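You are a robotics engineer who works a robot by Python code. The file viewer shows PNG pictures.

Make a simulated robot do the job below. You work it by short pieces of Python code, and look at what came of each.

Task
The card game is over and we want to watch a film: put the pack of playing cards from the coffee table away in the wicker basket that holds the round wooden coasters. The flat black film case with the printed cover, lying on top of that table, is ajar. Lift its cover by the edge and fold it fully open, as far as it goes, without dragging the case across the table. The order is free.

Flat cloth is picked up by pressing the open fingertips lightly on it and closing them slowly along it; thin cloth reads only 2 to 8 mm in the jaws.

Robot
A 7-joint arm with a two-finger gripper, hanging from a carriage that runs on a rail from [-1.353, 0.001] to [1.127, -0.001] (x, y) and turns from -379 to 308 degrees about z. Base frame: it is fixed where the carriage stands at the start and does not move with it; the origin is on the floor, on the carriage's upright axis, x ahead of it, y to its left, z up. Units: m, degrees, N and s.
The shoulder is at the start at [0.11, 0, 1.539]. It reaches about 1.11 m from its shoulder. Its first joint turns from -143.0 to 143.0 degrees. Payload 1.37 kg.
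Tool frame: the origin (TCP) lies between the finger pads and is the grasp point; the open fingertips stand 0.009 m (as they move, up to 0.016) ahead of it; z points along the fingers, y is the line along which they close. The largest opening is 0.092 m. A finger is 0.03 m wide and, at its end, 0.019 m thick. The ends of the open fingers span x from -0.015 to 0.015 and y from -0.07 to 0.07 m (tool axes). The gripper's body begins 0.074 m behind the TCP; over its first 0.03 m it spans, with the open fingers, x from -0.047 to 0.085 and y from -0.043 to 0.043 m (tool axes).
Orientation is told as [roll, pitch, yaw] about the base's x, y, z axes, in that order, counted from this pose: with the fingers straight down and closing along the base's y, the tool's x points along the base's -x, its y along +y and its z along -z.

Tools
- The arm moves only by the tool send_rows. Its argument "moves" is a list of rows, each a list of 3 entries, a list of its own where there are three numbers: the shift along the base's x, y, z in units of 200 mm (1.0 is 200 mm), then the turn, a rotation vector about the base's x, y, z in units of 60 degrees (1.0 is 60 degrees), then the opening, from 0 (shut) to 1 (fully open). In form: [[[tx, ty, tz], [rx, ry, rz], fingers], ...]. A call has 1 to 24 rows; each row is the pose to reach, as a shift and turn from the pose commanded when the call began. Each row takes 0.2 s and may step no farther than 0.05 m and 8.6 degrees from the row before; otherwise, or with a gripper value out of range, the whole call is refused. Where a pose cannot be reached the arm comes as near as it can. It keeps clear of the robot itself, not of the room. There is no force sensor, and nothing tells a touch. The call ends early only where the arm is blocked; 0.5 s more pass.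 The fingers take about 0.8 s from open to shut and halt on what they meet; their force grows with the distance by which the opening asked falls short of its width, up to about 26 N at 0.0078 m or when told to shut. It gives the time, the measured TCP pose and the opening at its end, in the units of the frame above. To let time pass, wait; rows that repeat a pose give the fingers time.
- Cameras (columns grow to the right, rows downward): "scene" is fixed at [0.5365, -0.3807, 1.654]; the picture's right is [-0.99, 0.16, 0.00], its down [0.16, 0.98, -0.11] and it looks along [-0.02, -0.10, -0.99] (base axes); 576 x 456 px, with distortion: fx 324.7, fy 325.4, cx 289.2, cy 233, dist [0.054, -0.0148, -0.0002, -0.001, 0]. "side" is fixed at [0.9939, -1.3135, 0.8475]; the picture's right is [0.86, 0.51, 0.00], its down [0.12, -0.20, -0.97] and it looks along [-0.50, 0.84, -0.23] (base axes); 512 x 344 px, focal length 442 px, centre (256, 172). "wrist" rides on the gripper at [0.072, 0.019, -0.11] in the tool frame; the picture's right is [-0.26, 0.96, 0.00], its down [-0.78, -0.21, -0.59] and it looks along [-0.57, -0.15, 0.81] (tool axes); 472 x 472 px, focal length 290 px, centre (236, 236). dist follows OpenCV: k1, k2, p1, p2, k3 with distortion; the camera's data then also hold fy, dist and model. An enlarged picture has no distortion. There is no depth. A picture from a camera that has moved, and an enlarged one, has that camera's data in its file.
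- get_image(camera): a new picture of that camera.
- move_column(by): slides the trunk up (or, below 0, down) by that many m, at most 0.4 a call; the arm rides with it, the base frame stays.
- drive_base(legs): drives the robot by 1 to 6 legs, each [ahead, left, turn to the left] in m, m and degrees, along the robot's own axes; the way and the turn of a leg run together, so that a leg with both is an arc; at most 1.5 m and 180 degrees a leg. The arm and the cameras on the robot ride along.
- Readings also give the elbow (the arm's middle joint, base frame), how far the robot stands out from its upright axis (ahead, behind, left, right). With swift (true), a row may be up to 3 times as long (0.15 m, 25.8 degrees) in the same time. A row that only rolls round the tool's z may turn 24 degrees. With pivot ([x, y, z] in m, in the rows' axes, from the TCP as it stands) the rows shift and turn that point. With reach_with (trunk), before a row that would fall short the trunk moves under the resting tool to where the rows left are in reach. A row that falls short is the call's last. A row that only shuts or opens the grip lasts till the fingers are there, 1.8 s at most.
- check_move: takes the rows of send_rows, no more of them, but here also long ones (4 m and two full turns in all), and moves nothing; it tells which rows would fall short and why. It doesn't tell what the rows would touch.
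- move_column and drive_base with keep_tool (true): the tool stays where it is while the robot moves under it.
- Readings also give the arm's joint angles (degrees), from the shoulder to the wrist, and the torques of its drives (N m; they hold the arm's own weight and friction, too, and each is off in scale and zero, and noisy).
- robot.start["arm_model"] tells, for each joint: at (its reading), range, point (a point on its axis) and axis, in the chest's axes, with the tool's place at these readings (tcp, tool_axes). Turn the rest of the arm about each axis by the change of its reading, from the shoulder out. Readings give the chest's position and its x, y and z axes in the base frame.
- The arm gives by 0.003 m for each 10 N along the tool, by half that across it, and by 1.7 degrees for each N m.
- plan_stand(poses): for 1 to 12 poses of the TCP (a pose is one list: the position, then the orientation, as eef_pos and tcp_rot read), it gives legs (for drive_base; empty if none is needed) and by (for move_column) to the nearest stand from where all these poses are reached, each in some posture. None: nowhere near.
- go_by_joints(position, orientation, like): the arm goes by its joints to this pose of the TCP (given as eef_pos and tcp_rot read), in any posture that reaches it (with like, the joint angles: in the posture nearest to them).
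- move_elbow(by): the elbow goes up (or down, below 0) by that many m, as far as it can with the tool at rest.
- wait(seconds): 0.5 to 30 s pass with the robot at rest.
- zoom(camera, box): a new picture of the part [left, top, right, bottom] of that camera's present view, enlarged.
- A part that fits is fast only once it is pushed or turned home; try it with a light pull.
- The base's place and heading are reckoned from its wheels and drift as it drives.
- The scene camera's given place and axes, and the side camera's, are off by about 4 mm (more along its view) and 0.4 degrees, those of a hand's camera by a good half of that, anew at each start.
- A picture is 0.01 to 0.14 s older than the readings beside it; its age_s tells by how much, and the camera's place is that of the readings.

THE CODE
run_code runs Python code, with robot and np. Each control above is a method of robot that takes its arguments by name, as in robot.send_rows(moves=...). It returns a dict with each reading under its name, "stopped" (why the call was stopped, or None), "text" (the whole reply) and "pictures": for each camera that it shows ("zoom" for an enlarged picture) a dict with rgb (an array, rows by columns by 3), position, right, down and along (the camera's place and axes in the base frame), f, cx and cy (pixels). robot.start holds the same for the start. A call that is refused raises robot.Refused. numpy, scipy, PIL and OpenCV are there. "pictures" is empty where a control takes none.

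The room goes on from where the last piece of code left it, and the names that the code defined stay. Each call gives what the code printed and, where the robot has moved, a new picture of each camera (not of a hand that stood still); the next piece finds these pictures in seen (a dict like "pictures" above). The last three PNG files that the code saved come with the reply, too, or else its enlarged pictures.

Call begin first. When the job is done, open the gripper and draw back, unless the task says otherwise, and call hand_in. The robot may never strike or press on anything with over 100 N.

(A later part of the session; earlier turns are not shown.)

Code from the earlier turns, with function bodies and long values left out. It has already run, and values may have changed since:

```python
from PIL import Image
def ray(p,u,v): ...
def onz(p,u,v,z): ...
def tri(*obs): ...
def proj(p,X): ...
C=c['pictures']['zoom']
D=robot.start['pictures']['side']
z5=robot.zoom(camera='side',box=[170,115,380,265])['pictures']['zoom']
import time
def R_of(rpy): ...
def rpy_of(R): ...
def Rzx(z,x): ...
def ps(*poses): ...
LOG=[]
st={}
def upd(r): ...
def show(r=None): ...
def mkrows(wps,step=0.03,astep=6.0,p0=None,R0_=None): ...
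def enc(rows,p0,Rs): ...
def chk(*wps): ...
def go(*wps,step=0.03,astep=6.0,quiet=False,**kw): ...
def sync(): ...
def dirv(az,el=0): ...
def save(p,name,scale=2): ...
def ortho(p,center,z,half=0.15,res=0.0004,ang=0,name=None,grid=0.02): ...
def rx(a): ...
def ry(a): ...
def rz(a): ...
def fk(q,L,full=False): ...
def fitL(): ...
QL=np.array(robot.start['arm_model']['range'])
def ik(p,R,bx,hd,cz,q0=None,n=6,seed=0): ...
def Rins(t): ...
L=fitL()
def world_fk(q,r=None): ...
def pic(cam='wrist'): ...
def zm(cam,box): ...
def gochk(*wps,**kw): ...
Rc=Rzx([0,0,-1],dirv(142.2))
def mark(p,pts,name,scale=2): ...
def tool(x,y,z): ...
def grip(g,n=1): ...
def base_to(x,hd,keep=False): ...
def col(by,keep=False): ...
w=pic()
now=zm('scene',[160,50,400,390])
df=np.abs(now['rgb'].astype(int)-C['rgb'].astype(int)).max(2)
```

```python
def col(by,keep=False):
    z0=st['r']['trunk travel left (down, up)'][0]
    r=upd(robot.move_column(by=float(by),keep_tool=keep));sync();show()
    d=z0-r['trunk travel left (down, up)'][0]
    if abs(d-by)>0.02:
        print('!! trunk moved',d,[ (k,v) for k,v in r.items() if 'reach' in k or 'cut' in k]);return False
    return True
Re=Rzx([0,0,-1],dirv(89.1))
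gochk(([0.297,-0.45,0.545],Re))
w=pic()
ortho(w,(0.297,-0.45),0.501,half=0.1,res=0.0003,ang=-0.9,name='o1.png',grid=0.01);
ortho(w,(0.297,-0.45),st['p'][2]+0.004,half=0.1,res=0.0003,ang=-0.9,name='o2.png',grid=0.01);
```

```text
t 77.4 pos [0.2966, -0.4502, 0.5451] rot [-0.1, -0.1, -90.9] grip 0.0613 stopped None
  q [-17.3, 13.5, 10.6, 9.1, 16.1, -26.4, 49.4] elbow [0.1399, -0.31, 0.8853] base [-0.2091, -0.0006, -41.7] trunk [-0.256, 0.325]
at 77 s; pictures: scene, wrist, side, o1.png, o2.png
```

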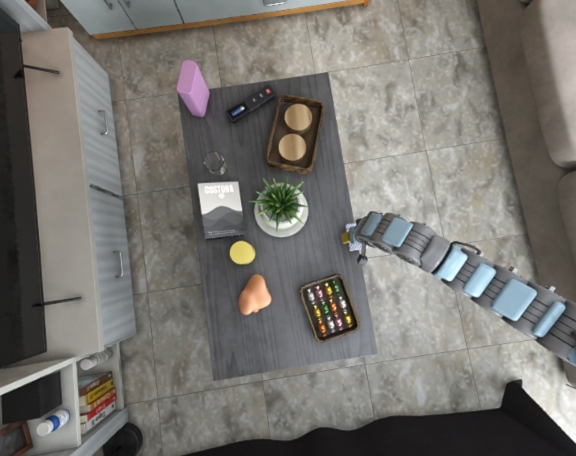

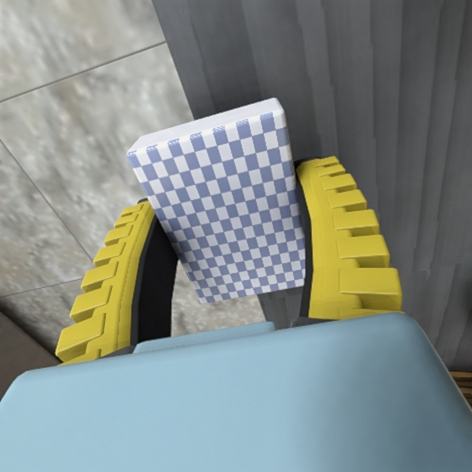

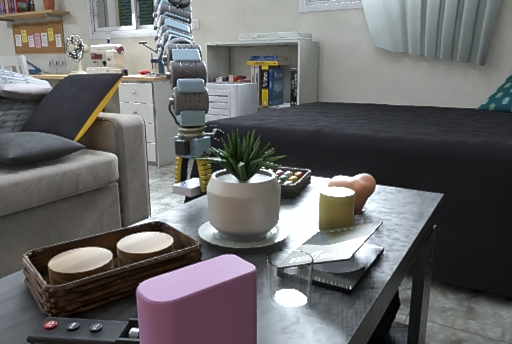

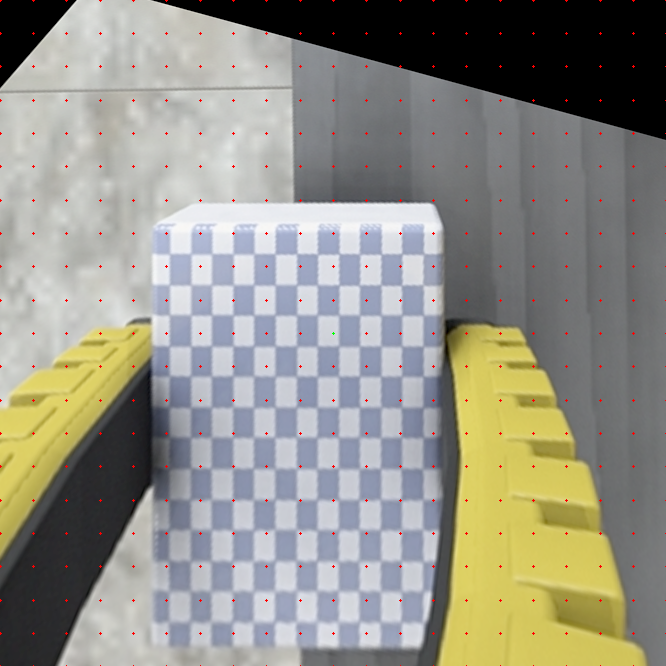

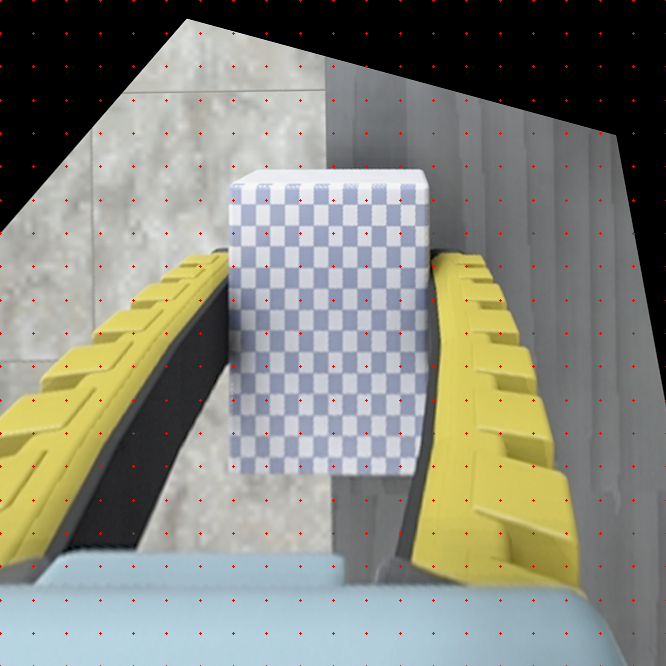

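```python
Re=Rzx([0,0,-1],dirv(89.8))
gochk(([0.296,-0.45,0.5215],Re),step=0.006)
gochk(([0.296,-0.45,0.517],Re),step=0.002)
grip(0.72,5)
w=pic();save(w,'a.png',1)
grip(0.9,2)
w=pic()
ortho(w,(0.297,-0.45),0.501,half=0.1,res=0.0003,ang=0,name='o1.png',grid=0.01);
ortho(w,(0.297,-0.45),0.521,half=0.1,res=0.0003,ang=0,name='o2.png',grid=0.01);
```

```text
t 78.5 pos [0.2962, -0.4481, 0.5207] rot [-0.1, 0.1, -89.8] grip 0.0613 stopped None
  q [-16.9, 15.1, 9.7, 5.5, 14.5, -23.2, 45.9] elbow [0.1539, -0.3141, 0.8898] base [-0.2091, -0.0006, -41.7] trunk [-0.256, 0.325]
t 79.6 pos [0.2949, -0.4498, 0.5174] rot [0.0, 0.0, -89.9] grip 0.0613 stopped None
  q [-16.6, 15.7, 9.5, 4.5, 14.0, -22.4, 45.2] elbow [0.1587, -0.3179, 0.8904] base [-0.2091, -0.0006, -41.7] trunk [-0.256, 0.325]
t 81.3 pos [0.2949, -0.4496, 0.517] rot [0.0, 0.0, -89.9] grip 0.0671 stopped None
  q [-16.6, 15.6, 9.5, 4.5, 14.0, -22.4, 45.2] elbow [0.1551, -0.3185, 0.8921] base [-0.2091, -0.0006, -41.7] trunk [-0.256, 0.325]
t 82.5 pos [0.2949, -0.4496, 0.517] rot [0.0, 0.0, -89.9] grip 0.0828 stopped None
  q [-16.6, 15.6, 9.5, 4.5, 14.0, -22.4, 45.2] elbow [0.1551, -0.3185, 0.8921] base [-0.2091, -0.0006, -41.7] trunk [-0.256, 0.325]
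at 83 s; pictures: scene, wrist, side, a.png, o1.png, o2.png
```

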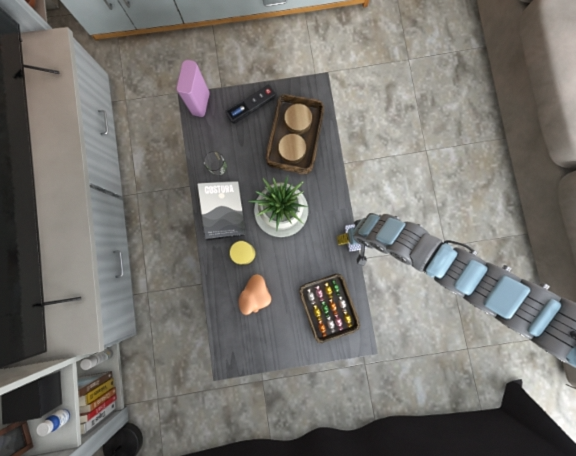

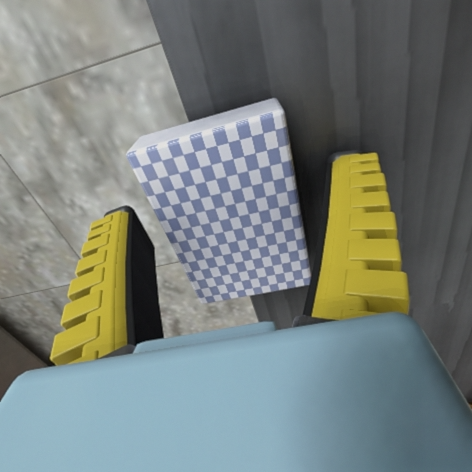

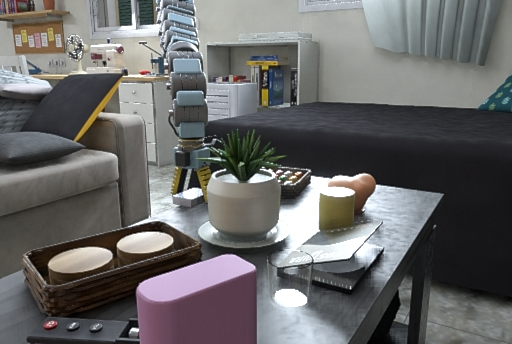

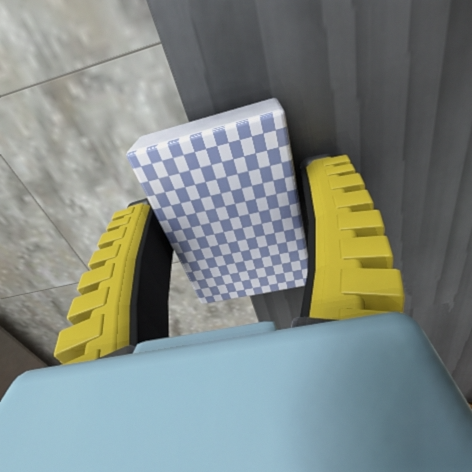

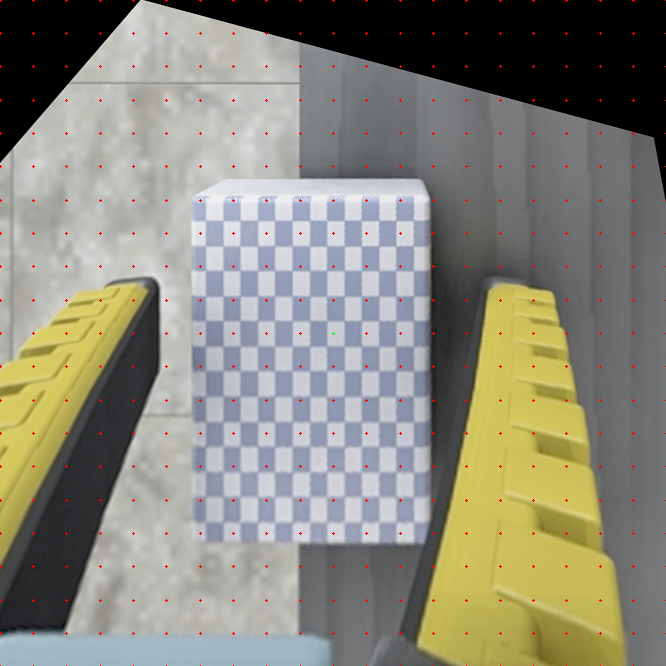

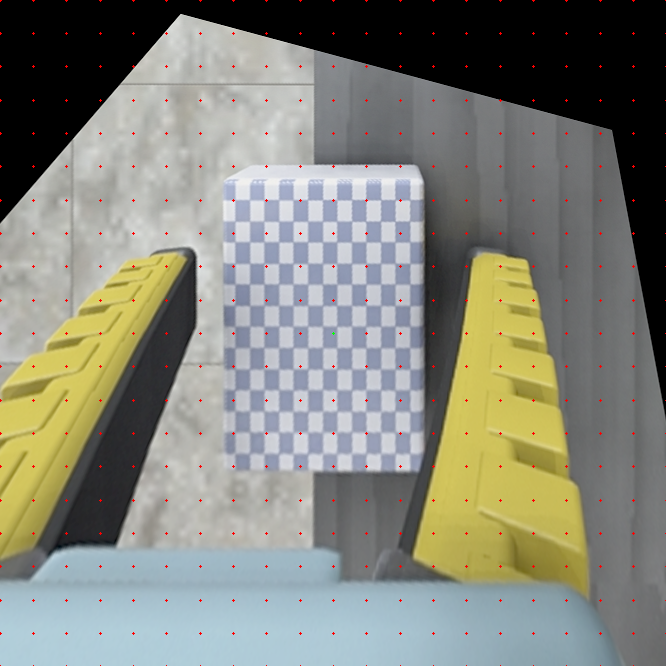

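```python
gochk(([0.295,-0.45,0.575],Re),step=0.012)
Rh=Rzx([1,0,0],[0,1,0])
def margin(q): return np.min(np.minimum(q-QL[:,0],QL[:,1]-q)/(QL[:,1]-QL[:,0]))
def search(poses,bxs,hds,czs,q0=None,top=8,n=2):
    out=[]
    for bx in bxs:
        for hd in hds:
            for cz in czs:
                qs=[];q=q0 if q0 is not None else np.array([0,12,0,10,0,-20,0.])
                ok=True
                for i,(p,R) in enumerate(poses):
                    e,q=ik(p,R,bx,hd,cz,q,n=n if i==0 else 1)
                    if e>0.003: ok=False;break
                    qs.append(q)
                if ok: out.append((min(margin(q) for q in qs),bx,hd,cz,qs))
    out.sort(key=lambda t:-t[0])
    for o in out[:top]: print(round(o[0],2),o[1:4],[q.tolist() for q in o[4]])
    return out
t0=time.time()
o=search([([0.20,-0.4476,0.511],Rh),([0.275,-0.4476,0.511],Rh),([0.25,-0.4476,0.58],Rh)],[-0.4,-0.25,-0.1],[-45,-70,-95],[1.03,1.1,1.17],n=1)
print(time.time()-t0)
```

```text
t 84.0 pos [0.2937, -0.4499, 0.5738] rot [0.0, 0.0, -89.9] grip 0.0828 stopped None
  q [-16.1, 12.0, 11.0, 12.6, 17.7, -29.6, 50.6] elbow [0.1217, -0.3123, 0.8838] base [-0.2091, -0.0006, -41.7] trunk [-0.256, 0.325]
0.22 (-0.4, -45, 1.03) [[29.3, 5.6, -8.7, 14.1, 79.9, -21.8, -17.1], [33.2, 9.9, -13.9, 7.0, 83.0, -18.5, -32.7], [27.6, 5.8, -12.9, 16.5, 67.6, -20.8, -4.7]]
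0.22 (-0.4, -70, 1.03) [[3.5, 5.7, -11.5, 13.2, 77.0, -20.2, -20.0], [2.1, 11.5, -13.6, 5.0, 92.8, -16.7, -40.3], [-1.0, 6.4, -14.1, 15.5, 67.4, -18.8, -7.1]]
0.21 (-0.25, -95, 1.03) [[-27.0, 1.9, -2.4, 18.9, 89.0, -22.3, -9.6], [-25.9, 4.3, -8.2, 15.6, 80.8, -20.7, -15.3], [-35.1, 2.5, -2.1, 21.8, 83.2, -19.9, 5.3]]
0.19 (-0.25, -95, 1.1) [[-15.6, 3.9, -6.7, 12.5, 84.8, -24.0, -28.8], [-8.2, 7.7, -13.3, 5.5, 81.7, -21.0, -43.4], [-19.9, 3.0, -9.9, 16.7, 75.3, -22.6, -13.9]]
0.19 (-0.25, -70, 1.03) [[2.3, 1.0, -0.6, 19.9, 91.3, -24.1, -8.1], [-1.6, 3.0, -4.5, 17.5, 85.7, -21.9, -11.5], [-7.7, 1.4, 1.2, 22.9, 89.3, -20.8, 6.6]]
0.18 (-0.25, -70, 1.1) [[6.5, 3.1, -2.2, 13.9, 92.2, -25.1, -25.8], [9.9, 5.4, -8.3, 10.3, 84.4, -23.0, -32.7], [-1.7, 2.3, -2.6, 18.4, 88.9, -22.4, -10.3]]
0.17 (-0.25, -45, 1.03) [[31.1, 1.7, 1.6, 19.2, 95.2, -25.7, -8.5], [25.7, 3.3, -1.7, 17.4, 90.4, -23.3, -11.0], [21.8, 1.7, 3.3, 22.6, 94.3, -22.3, 5.7]]
0.17 (-0.1, -95, 1.03) [[-18.2, -0.9, 7.2, 21.2, 106.1, -26.1, -7.8], [-24.3, 0.1, 2.9, 20.6, 98.2, -23.9, -7.6], [-23.8, -1.3, 7.1, 25.2, 101.7, -22.9, 7.1]]
3.0981884002685547
at 84 s; pictures: scene, wrist, side
```

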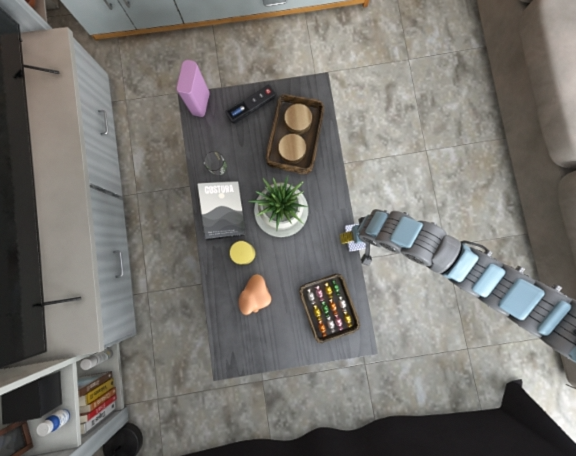

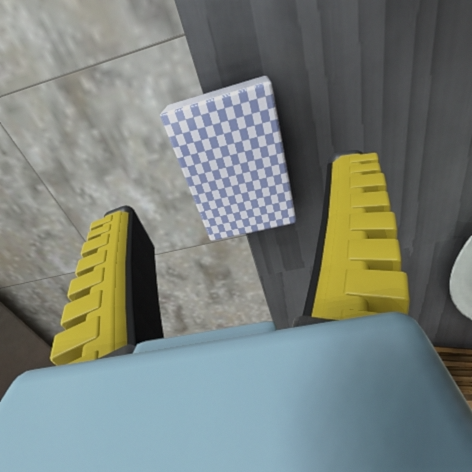

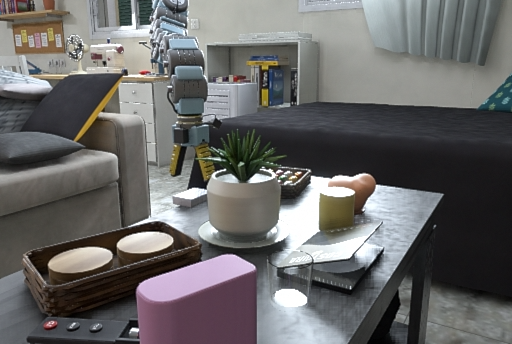

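```python
sA=zm('scene',[420,120,576,420]);sB=zm('side',[0,60,220,250])
for q,bx,hd,cz in (([2.3,1.0,-0.6,19.9,91.3,-24.1,-8.1],-0.25,-70,1.03),([-18.2,-0.9,7.2,21.2,106.1,-26.1,-7.8],-0.1,-95,1.03)):
    print((rz(np.radians(hd))@np.array(fk(q,L,True)[2]).T).T+[bx,0,cz])
```

```text
[[-0.2124 -0.1034  1.115 ]
 [-0.2124 -0.1034  1.0296]
 [-0.212  -0.1045  0.9622]
 [-0.2113 -0.1067  0.8948]
 [-0.2102 -0.1101  0.8267]
 [-0.2084 -0.1134  0.7572]
 [-0.2069 -0.1152  0.7144]
 [-0.1954 -0.1459  0.637 ]
 [-0.1767 -0.1999  0.5753]
 [-0.1531 -0.2708  0.5368]
 [-0.1204 -0.3719  0.523 ]
 [-0.0758 -0.4213  0.5163]
 [-0.0147 -0.4483  0.5127]
 [ 0.201  -0.4482  0.5132]]
[[-0.1096 -0.1096  1.115 ]
 [-0.1096 -0.1096  1.0296]
 [-0.1098 -0.1085  0.9622]
 [-0.1103 -0.1065  0.8948]
 [-0.111  -0.1034  0.8266]
 [-0.1203 -0.1022  0.7577]
 [-0.1311 -0.1027  0.7162]
 [-0.144  -0.1332  0.639 ]
 [-0.1467 -0.1891  0.5762]
 [-0.139  -0.2628  0.5365]
 [-0.1171 -0.3668  0.5221]
 [-0.076  -0.4191  0.5148]
 [-0.0158 -0.4481  0.5107]
 [ 0.1998 -0.4478  0.5106]]
at 84 s; pictures: 126_zoom.png, 127_zoom.png
```

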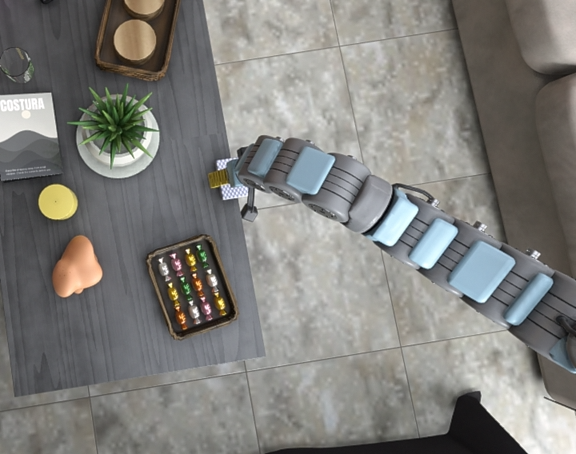

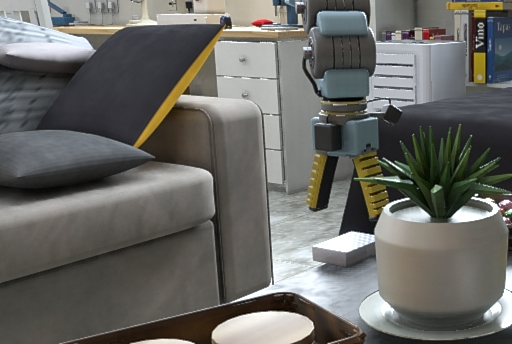

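```python
print('sofa foot',tri((sA,548,402),(sB,270,286)),onz(sA,548,402,0),onz(sA,452,0,0),onz(sA,500,0,0.45),'bed',onz(sA,470,392,0.5))
ok=col(0.1)
print(chk(([0.2,-0.45,0.68],Re)))
```

```text
sofa foot (array([-0.6625,  0.3585,  0.0364]), [0.0129, 0.0129]) [-0.6771  0.3817  0.    ] [-0.6805 -0.9614  0.    ] [-0.468 -0.784  0.45 ] bed [-0.1454  0.1027  0.5   ]
t 86.2 pos [0.2928, -0.4496, 0.5906] rot [0.0, 0.0, -89.9] grip 0.0828 stopped None
  q [-20.4, 11.6, 14.3, 13.2, 23.2, -30.4, 51.9] elbow [0.1177, -0.3143, 0.8916] base [-0.2091, -0.0006, -41.7] trunk [-0.256, 0.325]
!! trunk moved 0.0 [('out of reach, approached as far as the arm can', 'row 1')]
every row is in reach
at 86 s; pictures: scene, wrist, side
```

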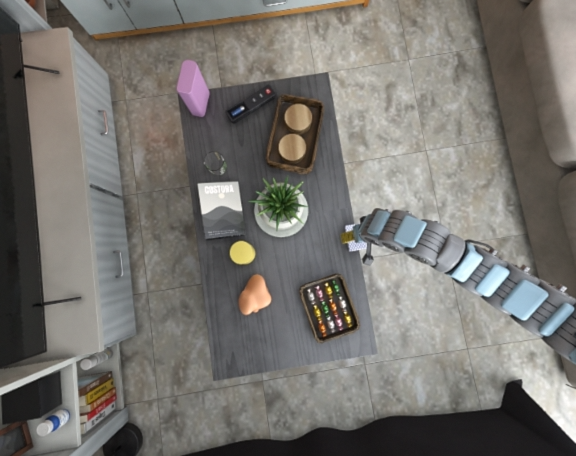

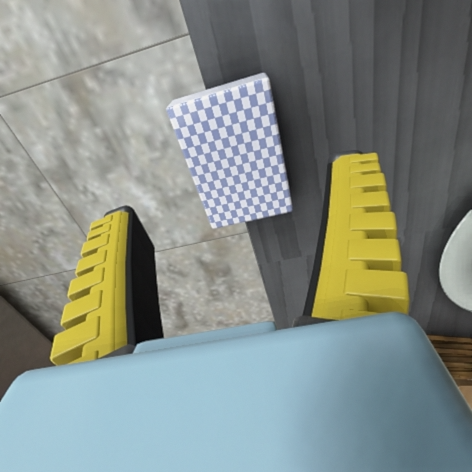

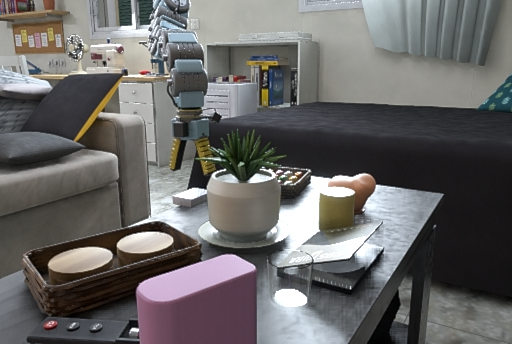

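```python
print(st['r']['text'])
gochk(([0.2,-0.45,0.64],Re))
base_to(-0.25,-75)
r=upd(robot.move_column(by=-0.1));sync();print(r['text'])
```

```text
time_s: 86.2
eef_pos: [0.2928, -0.4496, 0.5906]
tcp_rot: [0.0, 0.0, -89.9]
grip_width: 0.0828
joint angles: [-20.4, 11.6, 14.3, 13.2, 23.2, -30.4, 51.9]
joint torques: [-0.11, 18.2, 6.74, 4.05, 0.2, -0.21, 0.2]
elbow: [0.1177, -0.3143, 0.8916]
out of reach, approached as far as the arm can: row 1
trunk travel left (down, up): [-0.256, 0.325]
robot x, y, heading: [-0.2091, -0.0006, -41.7]
stands out: [0.732, 0.14, 0.107, 0.128]
chest position: [-0.2093, -0.0002, 1.2578]
chest axes: [[0.748, -0.6637, 0.0], [0.6637, 0.748, 0.0], [0.0, 0.0, 1.0]]
t 87.4 pos [0.2025, -0.4494, 0.6391] rot [0.1, -0.1, -90.0] grip 0.0828 stopped None
  q [-7.4, 6.5, 16.1, 22.7, 32.3, -36.6, 56.0] elbow [0.0127, -0.3225, 0.883] base [-0.2091, -0.0006, -41.7] trunk [-0.256, 0.325]
t 90.0 pos [-0.1551, -0.6019, 0.6387] rot [0.0, 0.1, -123.3] grip 0.0828 stopped None
  q [-7.4, 6.6, 16.1, 22.6, 32.4, -36.7, 55.9] elbow [-0.2454, -0.3898, 0.8813] base [-0.2564, 0.0007, -74.9] trunk [-0.256, 0.325]
time_s: 91.8
eef_pos: [-0.1573, -0.6021, 0.5387]
tcp_rot: [0.1, 0.0, -123.4]
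grip_width: 0.0828
joint angles: [-7.5, 6.6, 16.1, 22.5, 32.3, -36.6, 55.8]
joint torques: [0.0, 15.48, 5.86, 4.24, 0.08, -0.1, 0.15]
elbow: [-0.2432, -0.3902, 0.7839]
trunk travel left (down, up): [-0.156, 0.425]
robot x, y, heading: [-0.2564, 0.0007, -74.9]
stands out: [0.665, 0.14, 0.1, 0.164]
chest position: [-0.2498, 0.0005, 1.1606]
chest axes: [[0.2575, -0.9663, 0.0], [0.9663, 0.2575, 0.0], [0.0, 0.0, 1.0]]
at 92 s; pictures: scene, wrist, side
```

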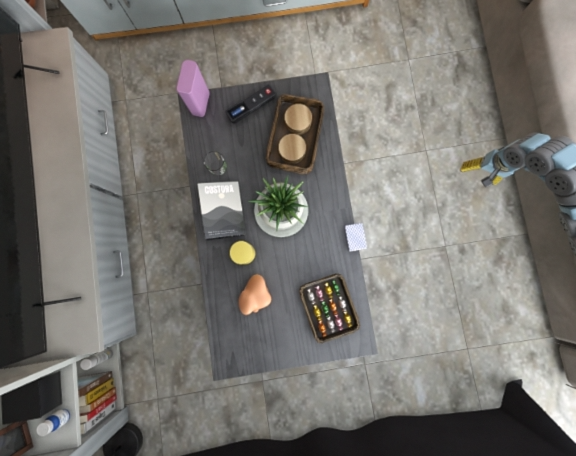

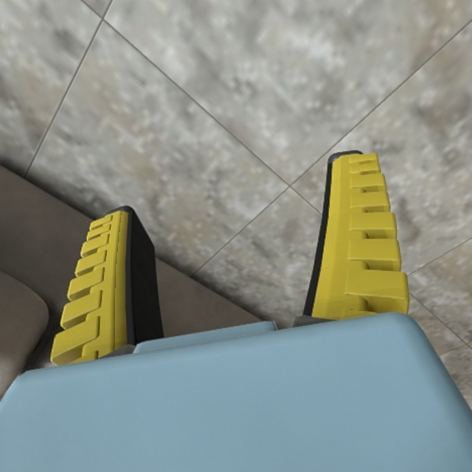

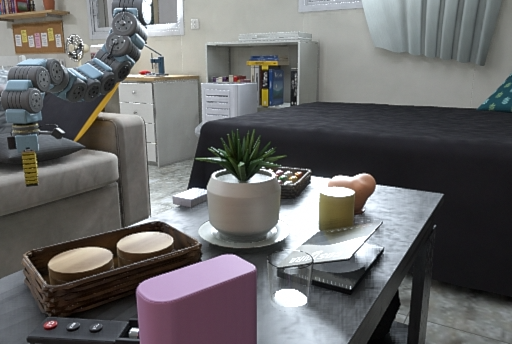

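```python
def cur():
    r=st['r'];return r['chest position'][0],r['robot x, y, heading'][2],r['chest position'][2]
def gj(p,R,q=None):
    bx,hd,cz=cur()
    e,qq=ik(p,R,bx,hd,cz,np.array(q,float) if q is not None else np.array(st['r']['joint angles']),n=1);print('ik',e,qq)
    r=upd(robot.go_by_joints(position=list(map(float,p)),orientation=rpy_of(R).tolist(),like=qq.tolist()));sync();show()
gj([0.10,-0.46,0.625],Rh,[2.3,1.0,-0.6,19.9,91.3,-24.1,-8.1])
col(-0.11)
grip(0.22)
w=pic();mark(w,[tool(x,y,z) for x in(.015,) for y in(-.01,.01) for z in (0,0.01)],'a.png')
uv=proj(D,st['p']);print(uv)
s1=zm('side',[uv[0]-60,uv[1]-35,uv[0]+30,uv[1]+25]);mark(s1,[tool(-.015,y,z) for y in(-.01,.01) for z in (0,0.01)],'s1.png')
```

```text
ik 1.673716396202746e-05 [  0.7   0.4   6.2  19.2 105.  -26.3 -11.9]
t 94.4 pos [0.1002, -0.4618, 0.6254] rot [90.1, -0.2, -89.8] grip 0.0828 stopped None
  q [0.2, 1.0, 6.1, 18.5, 105.1, -26.4, -13.2] elbow [-0.2401, -0.2532, 0.6735] base [-0.2564, 0.0007, -74.9] trunk [-0.156, 0.425]
t 96.2 pos [0.099, -0.4597, 0.5165] rot [90.0, -0.2, -89.8] grip 0.0828 stopped None
  q [-0.1, 0.9, 6.4, 18.6, 105.5, -26.3, -13.1] elbow [-0.2392, -0.2564, 0.5614] base [-0.2564, 0.0007, -74.9] trunk [-0.046, 0.535]
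t 97.2 pos [0.0988, -0.4602, 0.516] rot [90.0, -0.2, -90.1] grip 0.0213 stopped None
  q [-0.1, 0.8, 6.3, 18.6, 105.5, -26.2, -13.1] elbow [-0.2408, -0.2527, 0.5626] base [-0.2565, 0.0007, -74.9] trunk [-0.046, 0.535]
[136.6654 187.4155]
at 97 s; pictures: scene, wrist, side, a.png, s1.png
```

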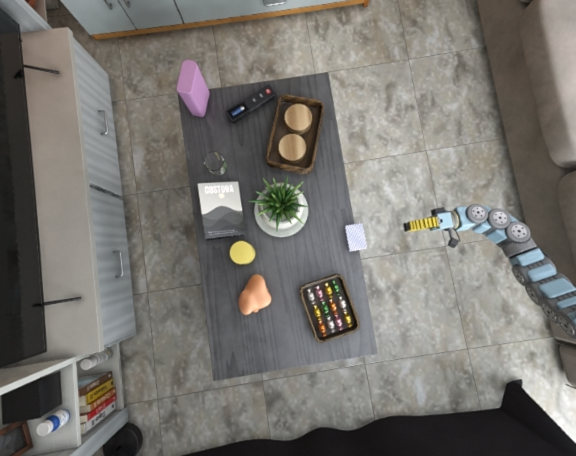

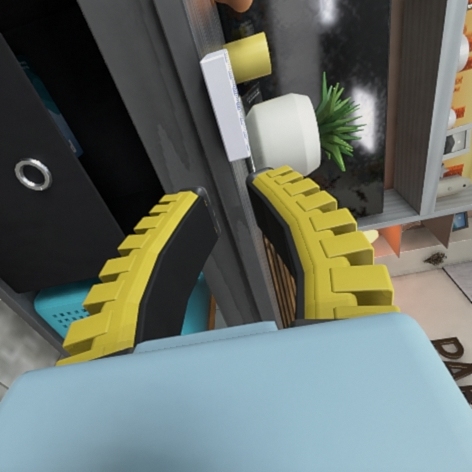

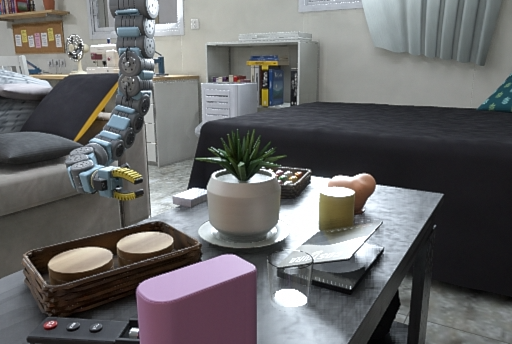

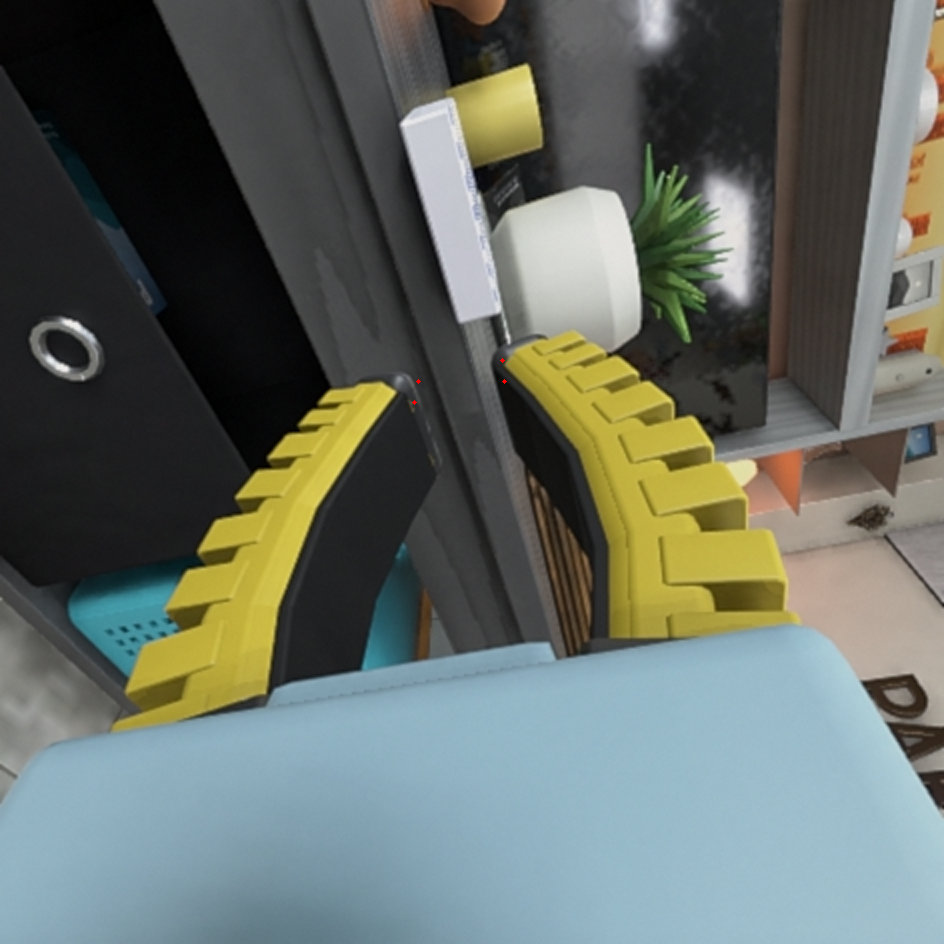

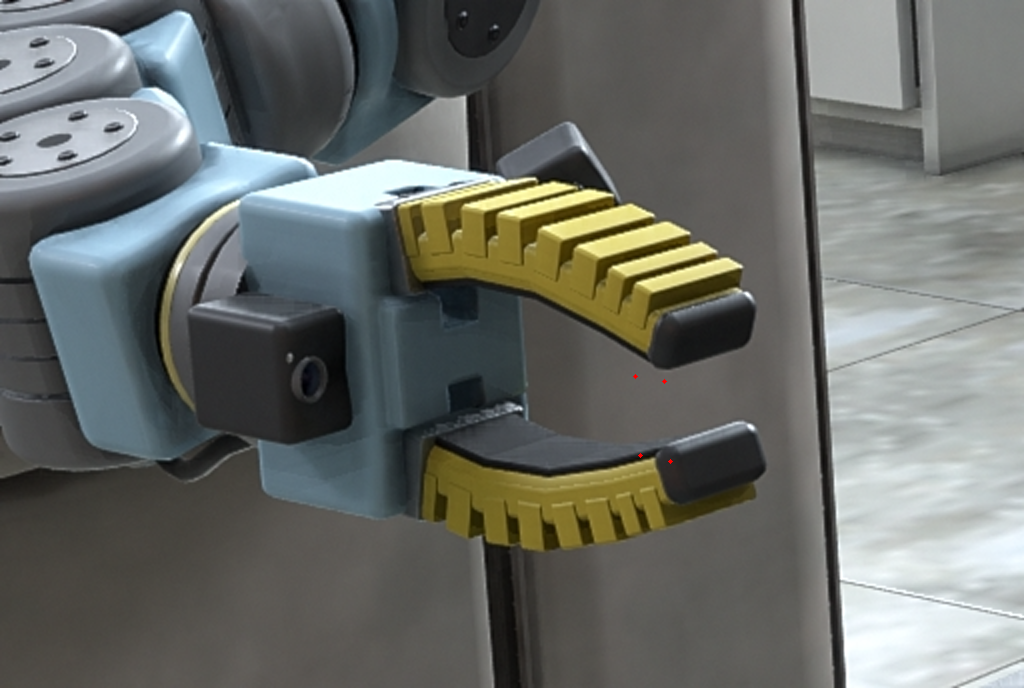

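```python
Rg=Rzx(dirv(-10),dirv(80))
grip(0.45)
gochk(([0.24,-0.441,0.511],Rg),step=0.02)
w=pic()
def boxpts(c,ax,ay,az): return [np.array(c)+i*np.array(ax)+j*np.array(ay)+k*np.array(az) for i in(-1,1) for j in(-1,1) for k in(-1,1)]
mark(w,boxpts([0.2945,-0.4476,0.511],[0.0305,0,0],[0,0.044,0],[0,0,0.01]),'a.png')
s1=zm('side',[140,165,230,225])
```

```text
t 98.0 pos [0.0988, -0.46, 0.516] rot [90.0, -0.2, -90.1] grip 0.042 stopped None
  q [-0.1, 0.8, 6.3, 18.6, 105.5, -26.2, -13.0] elbow [-0.2408, -0.2527, 0.5626] base [-0.2565, 0.0007, -74.9] trunk [-0.046, 0.535]
t 100.1 pos [0.2401, -0.4411, 0.5091] rot [90.1, 0.3, -100.0] grip 0.042 stopped None
  q [-13.2, 0.8, -2.2, 18.5, 96.4, -17.3, -17.1] elbow [-0.1401, -0.2158, 0.5586] base [-0.2564, 0.0007, -74.9] trunk [-0.046, 0.535]
at 100 s; pictures: scene, wrist, side, a.png
```

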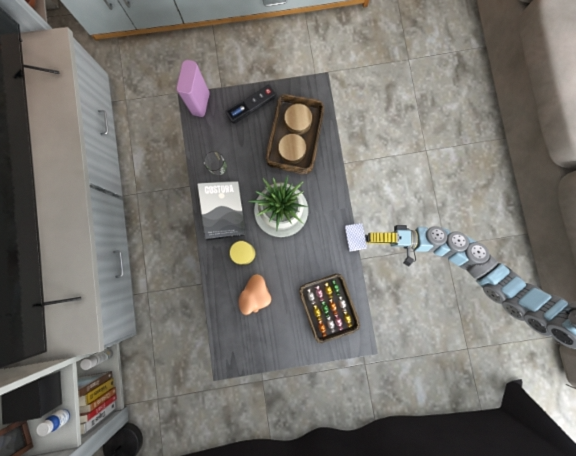

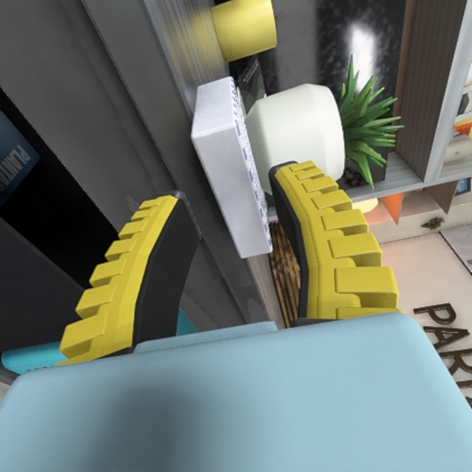

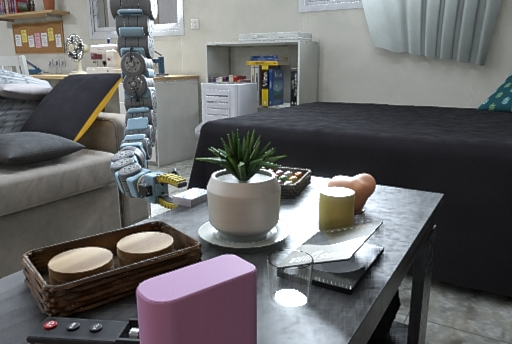

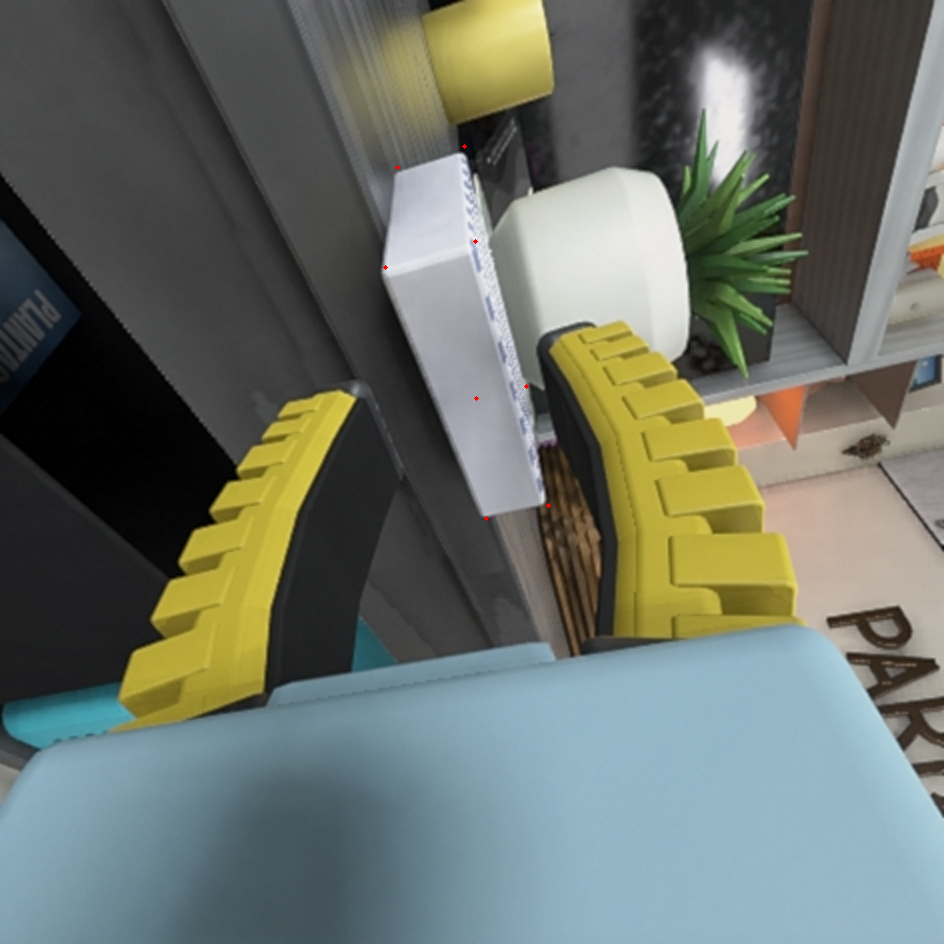

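```python
def fine(p,R,step=0.006,tol=0.0008,n=2):
    if not gochk((p,R),step=step,quiet=True): return False
    for i in range(n):
        e=np.array(p)-st['p']
        if np.linalg.norm(e)<tol or np.linalg.norm(e)>0.006: break
        go((st['cp']+0.8*e,None),quiet=True)
    show();st['cp']=st['cp'];return True
fine([0.2675,-0.444,0.511],Rg)
s1=zm('side',[150,170,222,218])
w=zm('wrist',[140,100,340,300])
```

```text
t 102.4 pos [0.2682, -0.4448, 0.5111] rot [90.2, 0.3, -100.0] grip 0.042 stopped None
  q [-14.1, 1.9, -3.6, 17.5, 95.1, -16.7, -18.5] elbow [-0.1172, -0.224, 0.5606] base [-0.2565, 0.0007, -74.9] trunk [-0.046, 0.535]
at 102 s; pictures: scene, wrist, side, 152_zoom.png, 153_zoom.png
```

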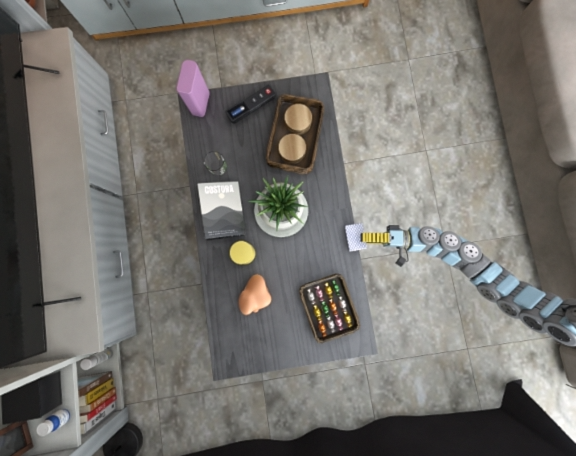

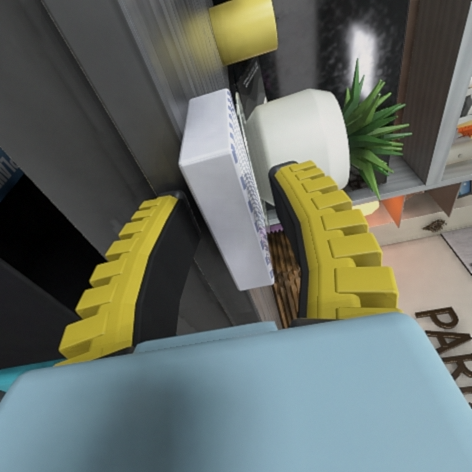

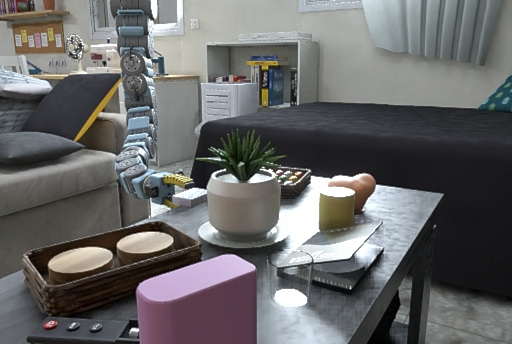

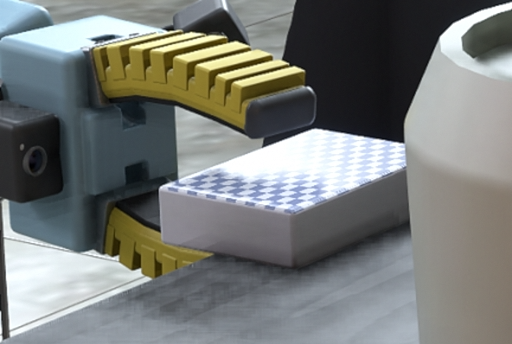

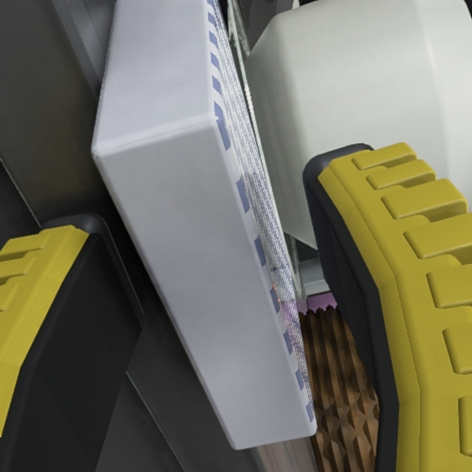

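```python
go((st['cp']+[0,0,0.0006],None))
grip(0.25,4)
grip(0.05,5)
w=zm('wrist',[140,100,340,300])
s1=zm('side',[150,170,222,218])
if 0.014<st['r']['grip_width']<0.024:
    gochk((st['cp']+[0,0,0.012],None),step=0.004)
    s2=zm('side',[150,170,222,218])
```

```text
t 102.6 pos [0.2681, -0.4447, 0.5111] rot [90.2, 0.4, -100.0] grip 0.042 stopped None
  q [-14.1, 1.9, -3.6, 17.5, 95.1, -16.7, -18.5] elbow [-0.1172, -0.224, 0.5606] base [-0.2565, 0.0007, -74.9] trunk [-0.046, 0.535]
t 104.6 pos [0.2683, -0.4452, 0.5115] rot [90.2, 0.3, -100.0] grip 0.0245 stopped None
  q [-14.1, 1.9, -3.6, 17.5, 95.1, -16.7, -18.5] elbow [-0.1172, -0.224, 0.5606] base [-0.2565, 0.0007, -74.9] trunk [-0.046, 0.535]
t 106.4 pos [0.268, -0.4451, 0.5112] rot [90.2, 0.3, -100.0] grip 0.0131 stopped None
  q [-14.1, 1.9, -3.6, 17.5, 95.1, -16.7, -18.5] elbow [-0.1172, -0.224, 0.5606] base [-0.2565, 0.0007, -74.9] trunk [-0.046, 0.535]
at 106 s; pictures: scene, wrist, side, 158_zoom.png, 159_zoom.png
```

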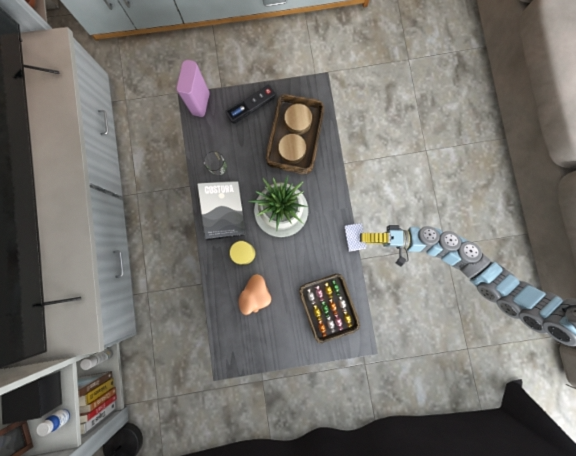

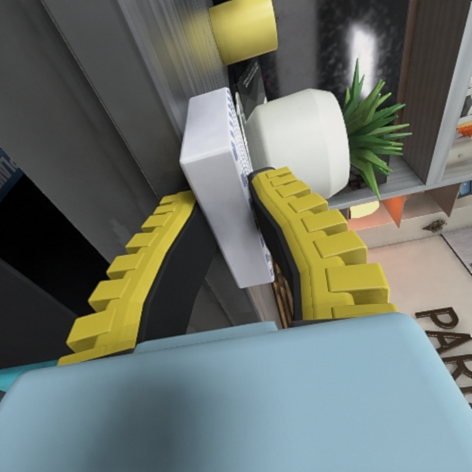

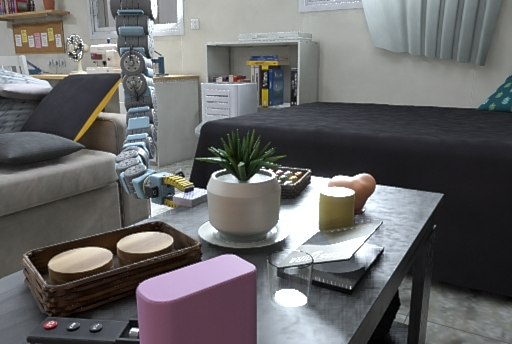

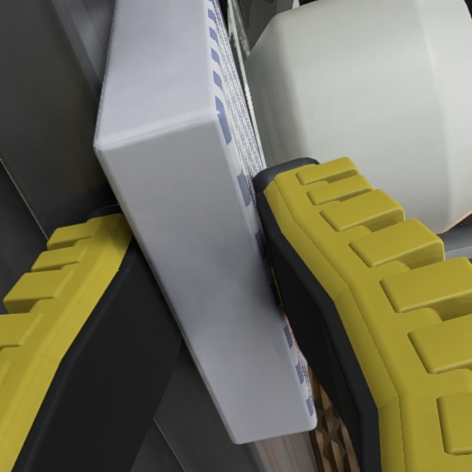

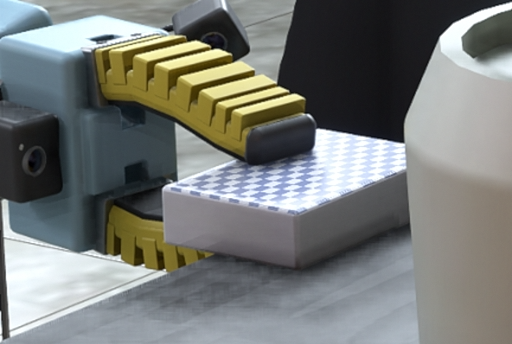

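```python
gochk((st['cp']+[0,0,0.012],None),step=0.003)
w=zm('wrist',[140,100,340,300])
s2=zm('side',[150,170,222,218])
r=upd(robot.wait(seconds=2));show()
s2=zm('side',[150,170,222,218])
```

```text
t 107.7 pos [0.268, -0.4449, 0.5236] rot [90.1, 0.3, -100.0] grip 0.0131 stopped None
  q [-15.3, 1.6, -3.1, 18.4, 93.8, -16.4, -14.9] elbow [-0.1204, -0.2232, 0.5615] base [-0.2565, 0.0007, -74.9] trunk [-0.046, 0.535]
t 109.7 pos [0.268, -0.445, 0.5237] rot [90.2, 0.3, -100.0] grip 0.0131 stopped None
  q [-15.2, 1.6, -3.1, 18.4, 93.8, -16.4, -14.9] elbow [-0.1204, -0.2232, 0.5615] base [-0.2565, 0.0007, -74.9] trunk [-0.046, 0.535]
at 110 s; pictures: scene, wrist, side, 163_zoom.png, 164_zoom.png, 166_zoom.png
```

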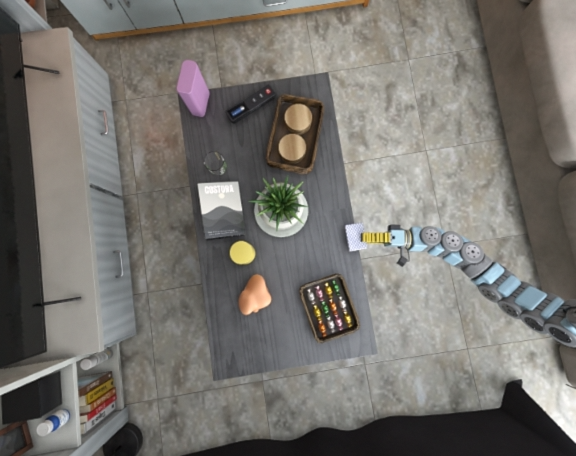

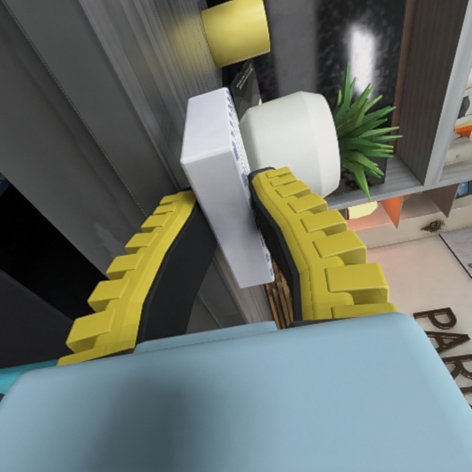

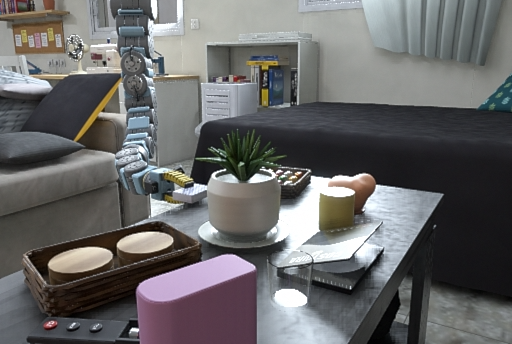

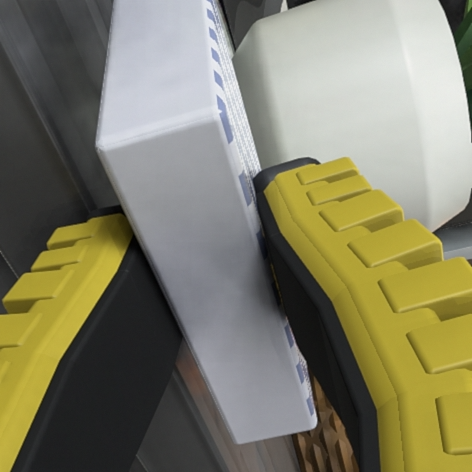

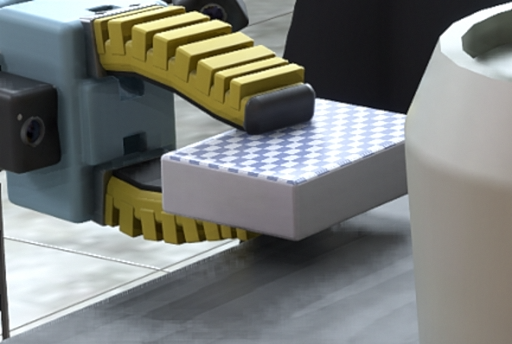

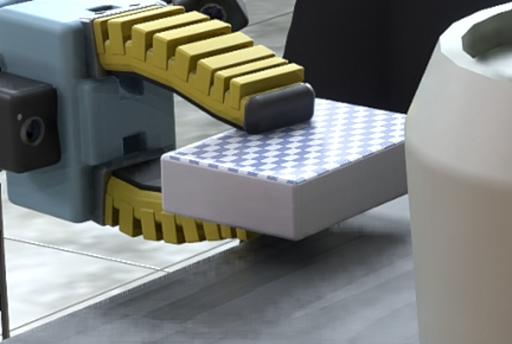

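```python
gochk((st['cp']+[0,0,0.03],None),step=0.008)
ok=col(0.10)
def Rpack(az,phi,t=10):
    # pack long axis at azimuth az; phi=0 flat pickup, 90 = on edge
    return rz(np.radians(az-90))@ry(np.radians(phi))@Rzx(dirv(-t),dirv(90-t))
print(np.round(Rpack(69.7,90)-Rins(10),3))
bx,hd,cz=cur();q=np.array(st['r']['joint angles'])
for phi,p in ((20,[0.28,-0.46,0.63]),(45,[0.29,-0.48,0.62]),(70,[0.3,-0.5,0.61]),(90,[0.31,-0.52,0.61])):
    e,q=ik(p,Rpack(90,phi),bx,hd,cz,q,n=1);print(phi,e,q)
```

```text
t 110.8 pos [0.2682, -0.4432, 0.5528] rot [90.1, 0.3, -100.0] grip 0.0131 stopped None
  q [-19.2, 1.1, -1.1, 20.6, 91.9, -15.3, -5.8] elbow [-0.1276, -0.2275, 0.5662] base [-0.2565, 0.0007, -74.9] trunk [-0.046, 0.535]
t 112.6 pos [0.2676, -0.444, 0.6525] rot [90.1, 0.4, -100.0] grip 0.0131 stopped None
  q [-19.3, 1.2, -1.1, 20.5, 92.3, -15.2, -6.1] elbow [-0.1286, -0.2288, 0.6653] base [-0.2565, 0.0007, -74.9] trunk [-0.146, 0.435]
[[-0.  0.  0.]
 [ 0.  0. -0.]
 [ 0.  0.  0.]]
20 6.607266144817242e-06 [-34.7   1.3  10.4  23.8  64.6 -13.1  39.9]
45 9.518389783088692e-06 [-43.4   4.4  16.6  24.5  44.7 -21.6  66.8]
70 2.234116477200122e-05 [-57.3   9.8  20.1  19.6  36.2 -29.4  66.2]
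90 4.3296095337430015e-05 [-75.7  22.2  22.7   2.7   9.2 -25.7  47.3]
at 113 s; pictures: scene, wrist, side
```

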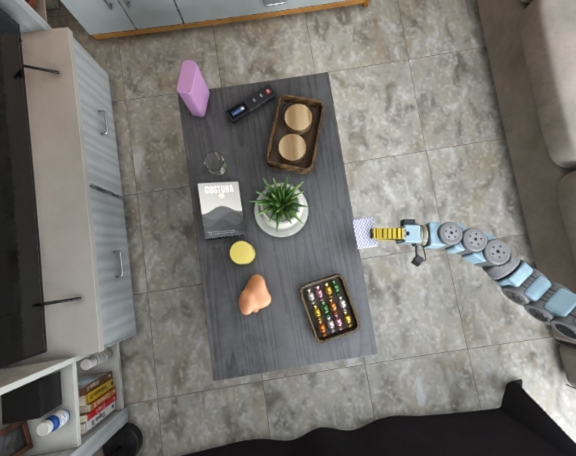

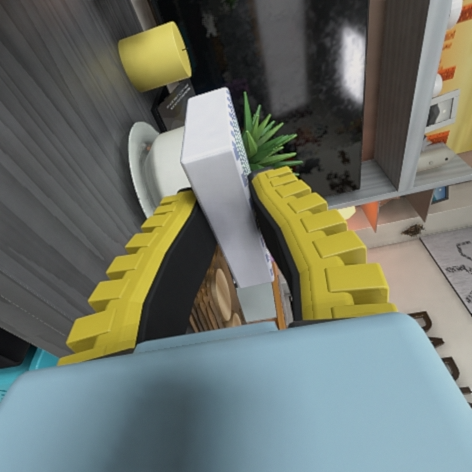

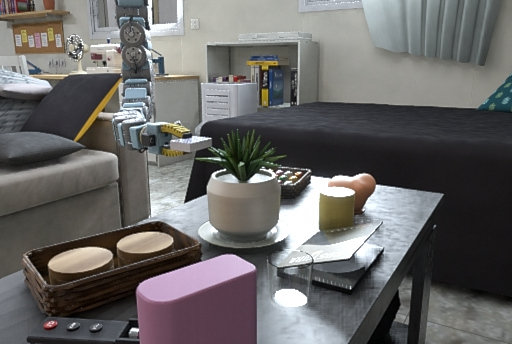

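```python
base_to(-0.2565,-50,keep=True)
path=[(p,Rpack(az,phi)) for phi,az,p in ((20,92,[0.28,-0.45,0.64]),(45,100,[0.29,-0.46,0.63]),(70,110,[0.3,-0.48,0.62]),(90,120,[0.31,-0.50,0.61]))]
gochk(*path,step=0.015,astep=4)
```

```text
t 116.7 pos [0.2653, -0.4453, 0.6542] rot [90.0, 0.3, -100.5] grip 0.0131 stopped None
  q [4.0, 0.8, 4.8, 20.7, 104.3, -15.1, -6.3] elbow [-0.1303, -0.228, 0.6691] base [-0.2526, -0.0027, -50.2] trunk [-0.145, 0.436]
t 122.9 pos [0.3101, -0.5005, 0.609] rot [0.0, -9.8, -60.0] grip 0.0131 stopped None
  q [-51.4, 14.0, 28.5, 11.1, 35.6, -30.3, 23.1] elbow [0.1063, -0.325, 0.8723] base [-0.2526, -0.0027, -50.2] trunk [-0.145, 0.436]
at 123 s; pictures: scene, wrist, side
```

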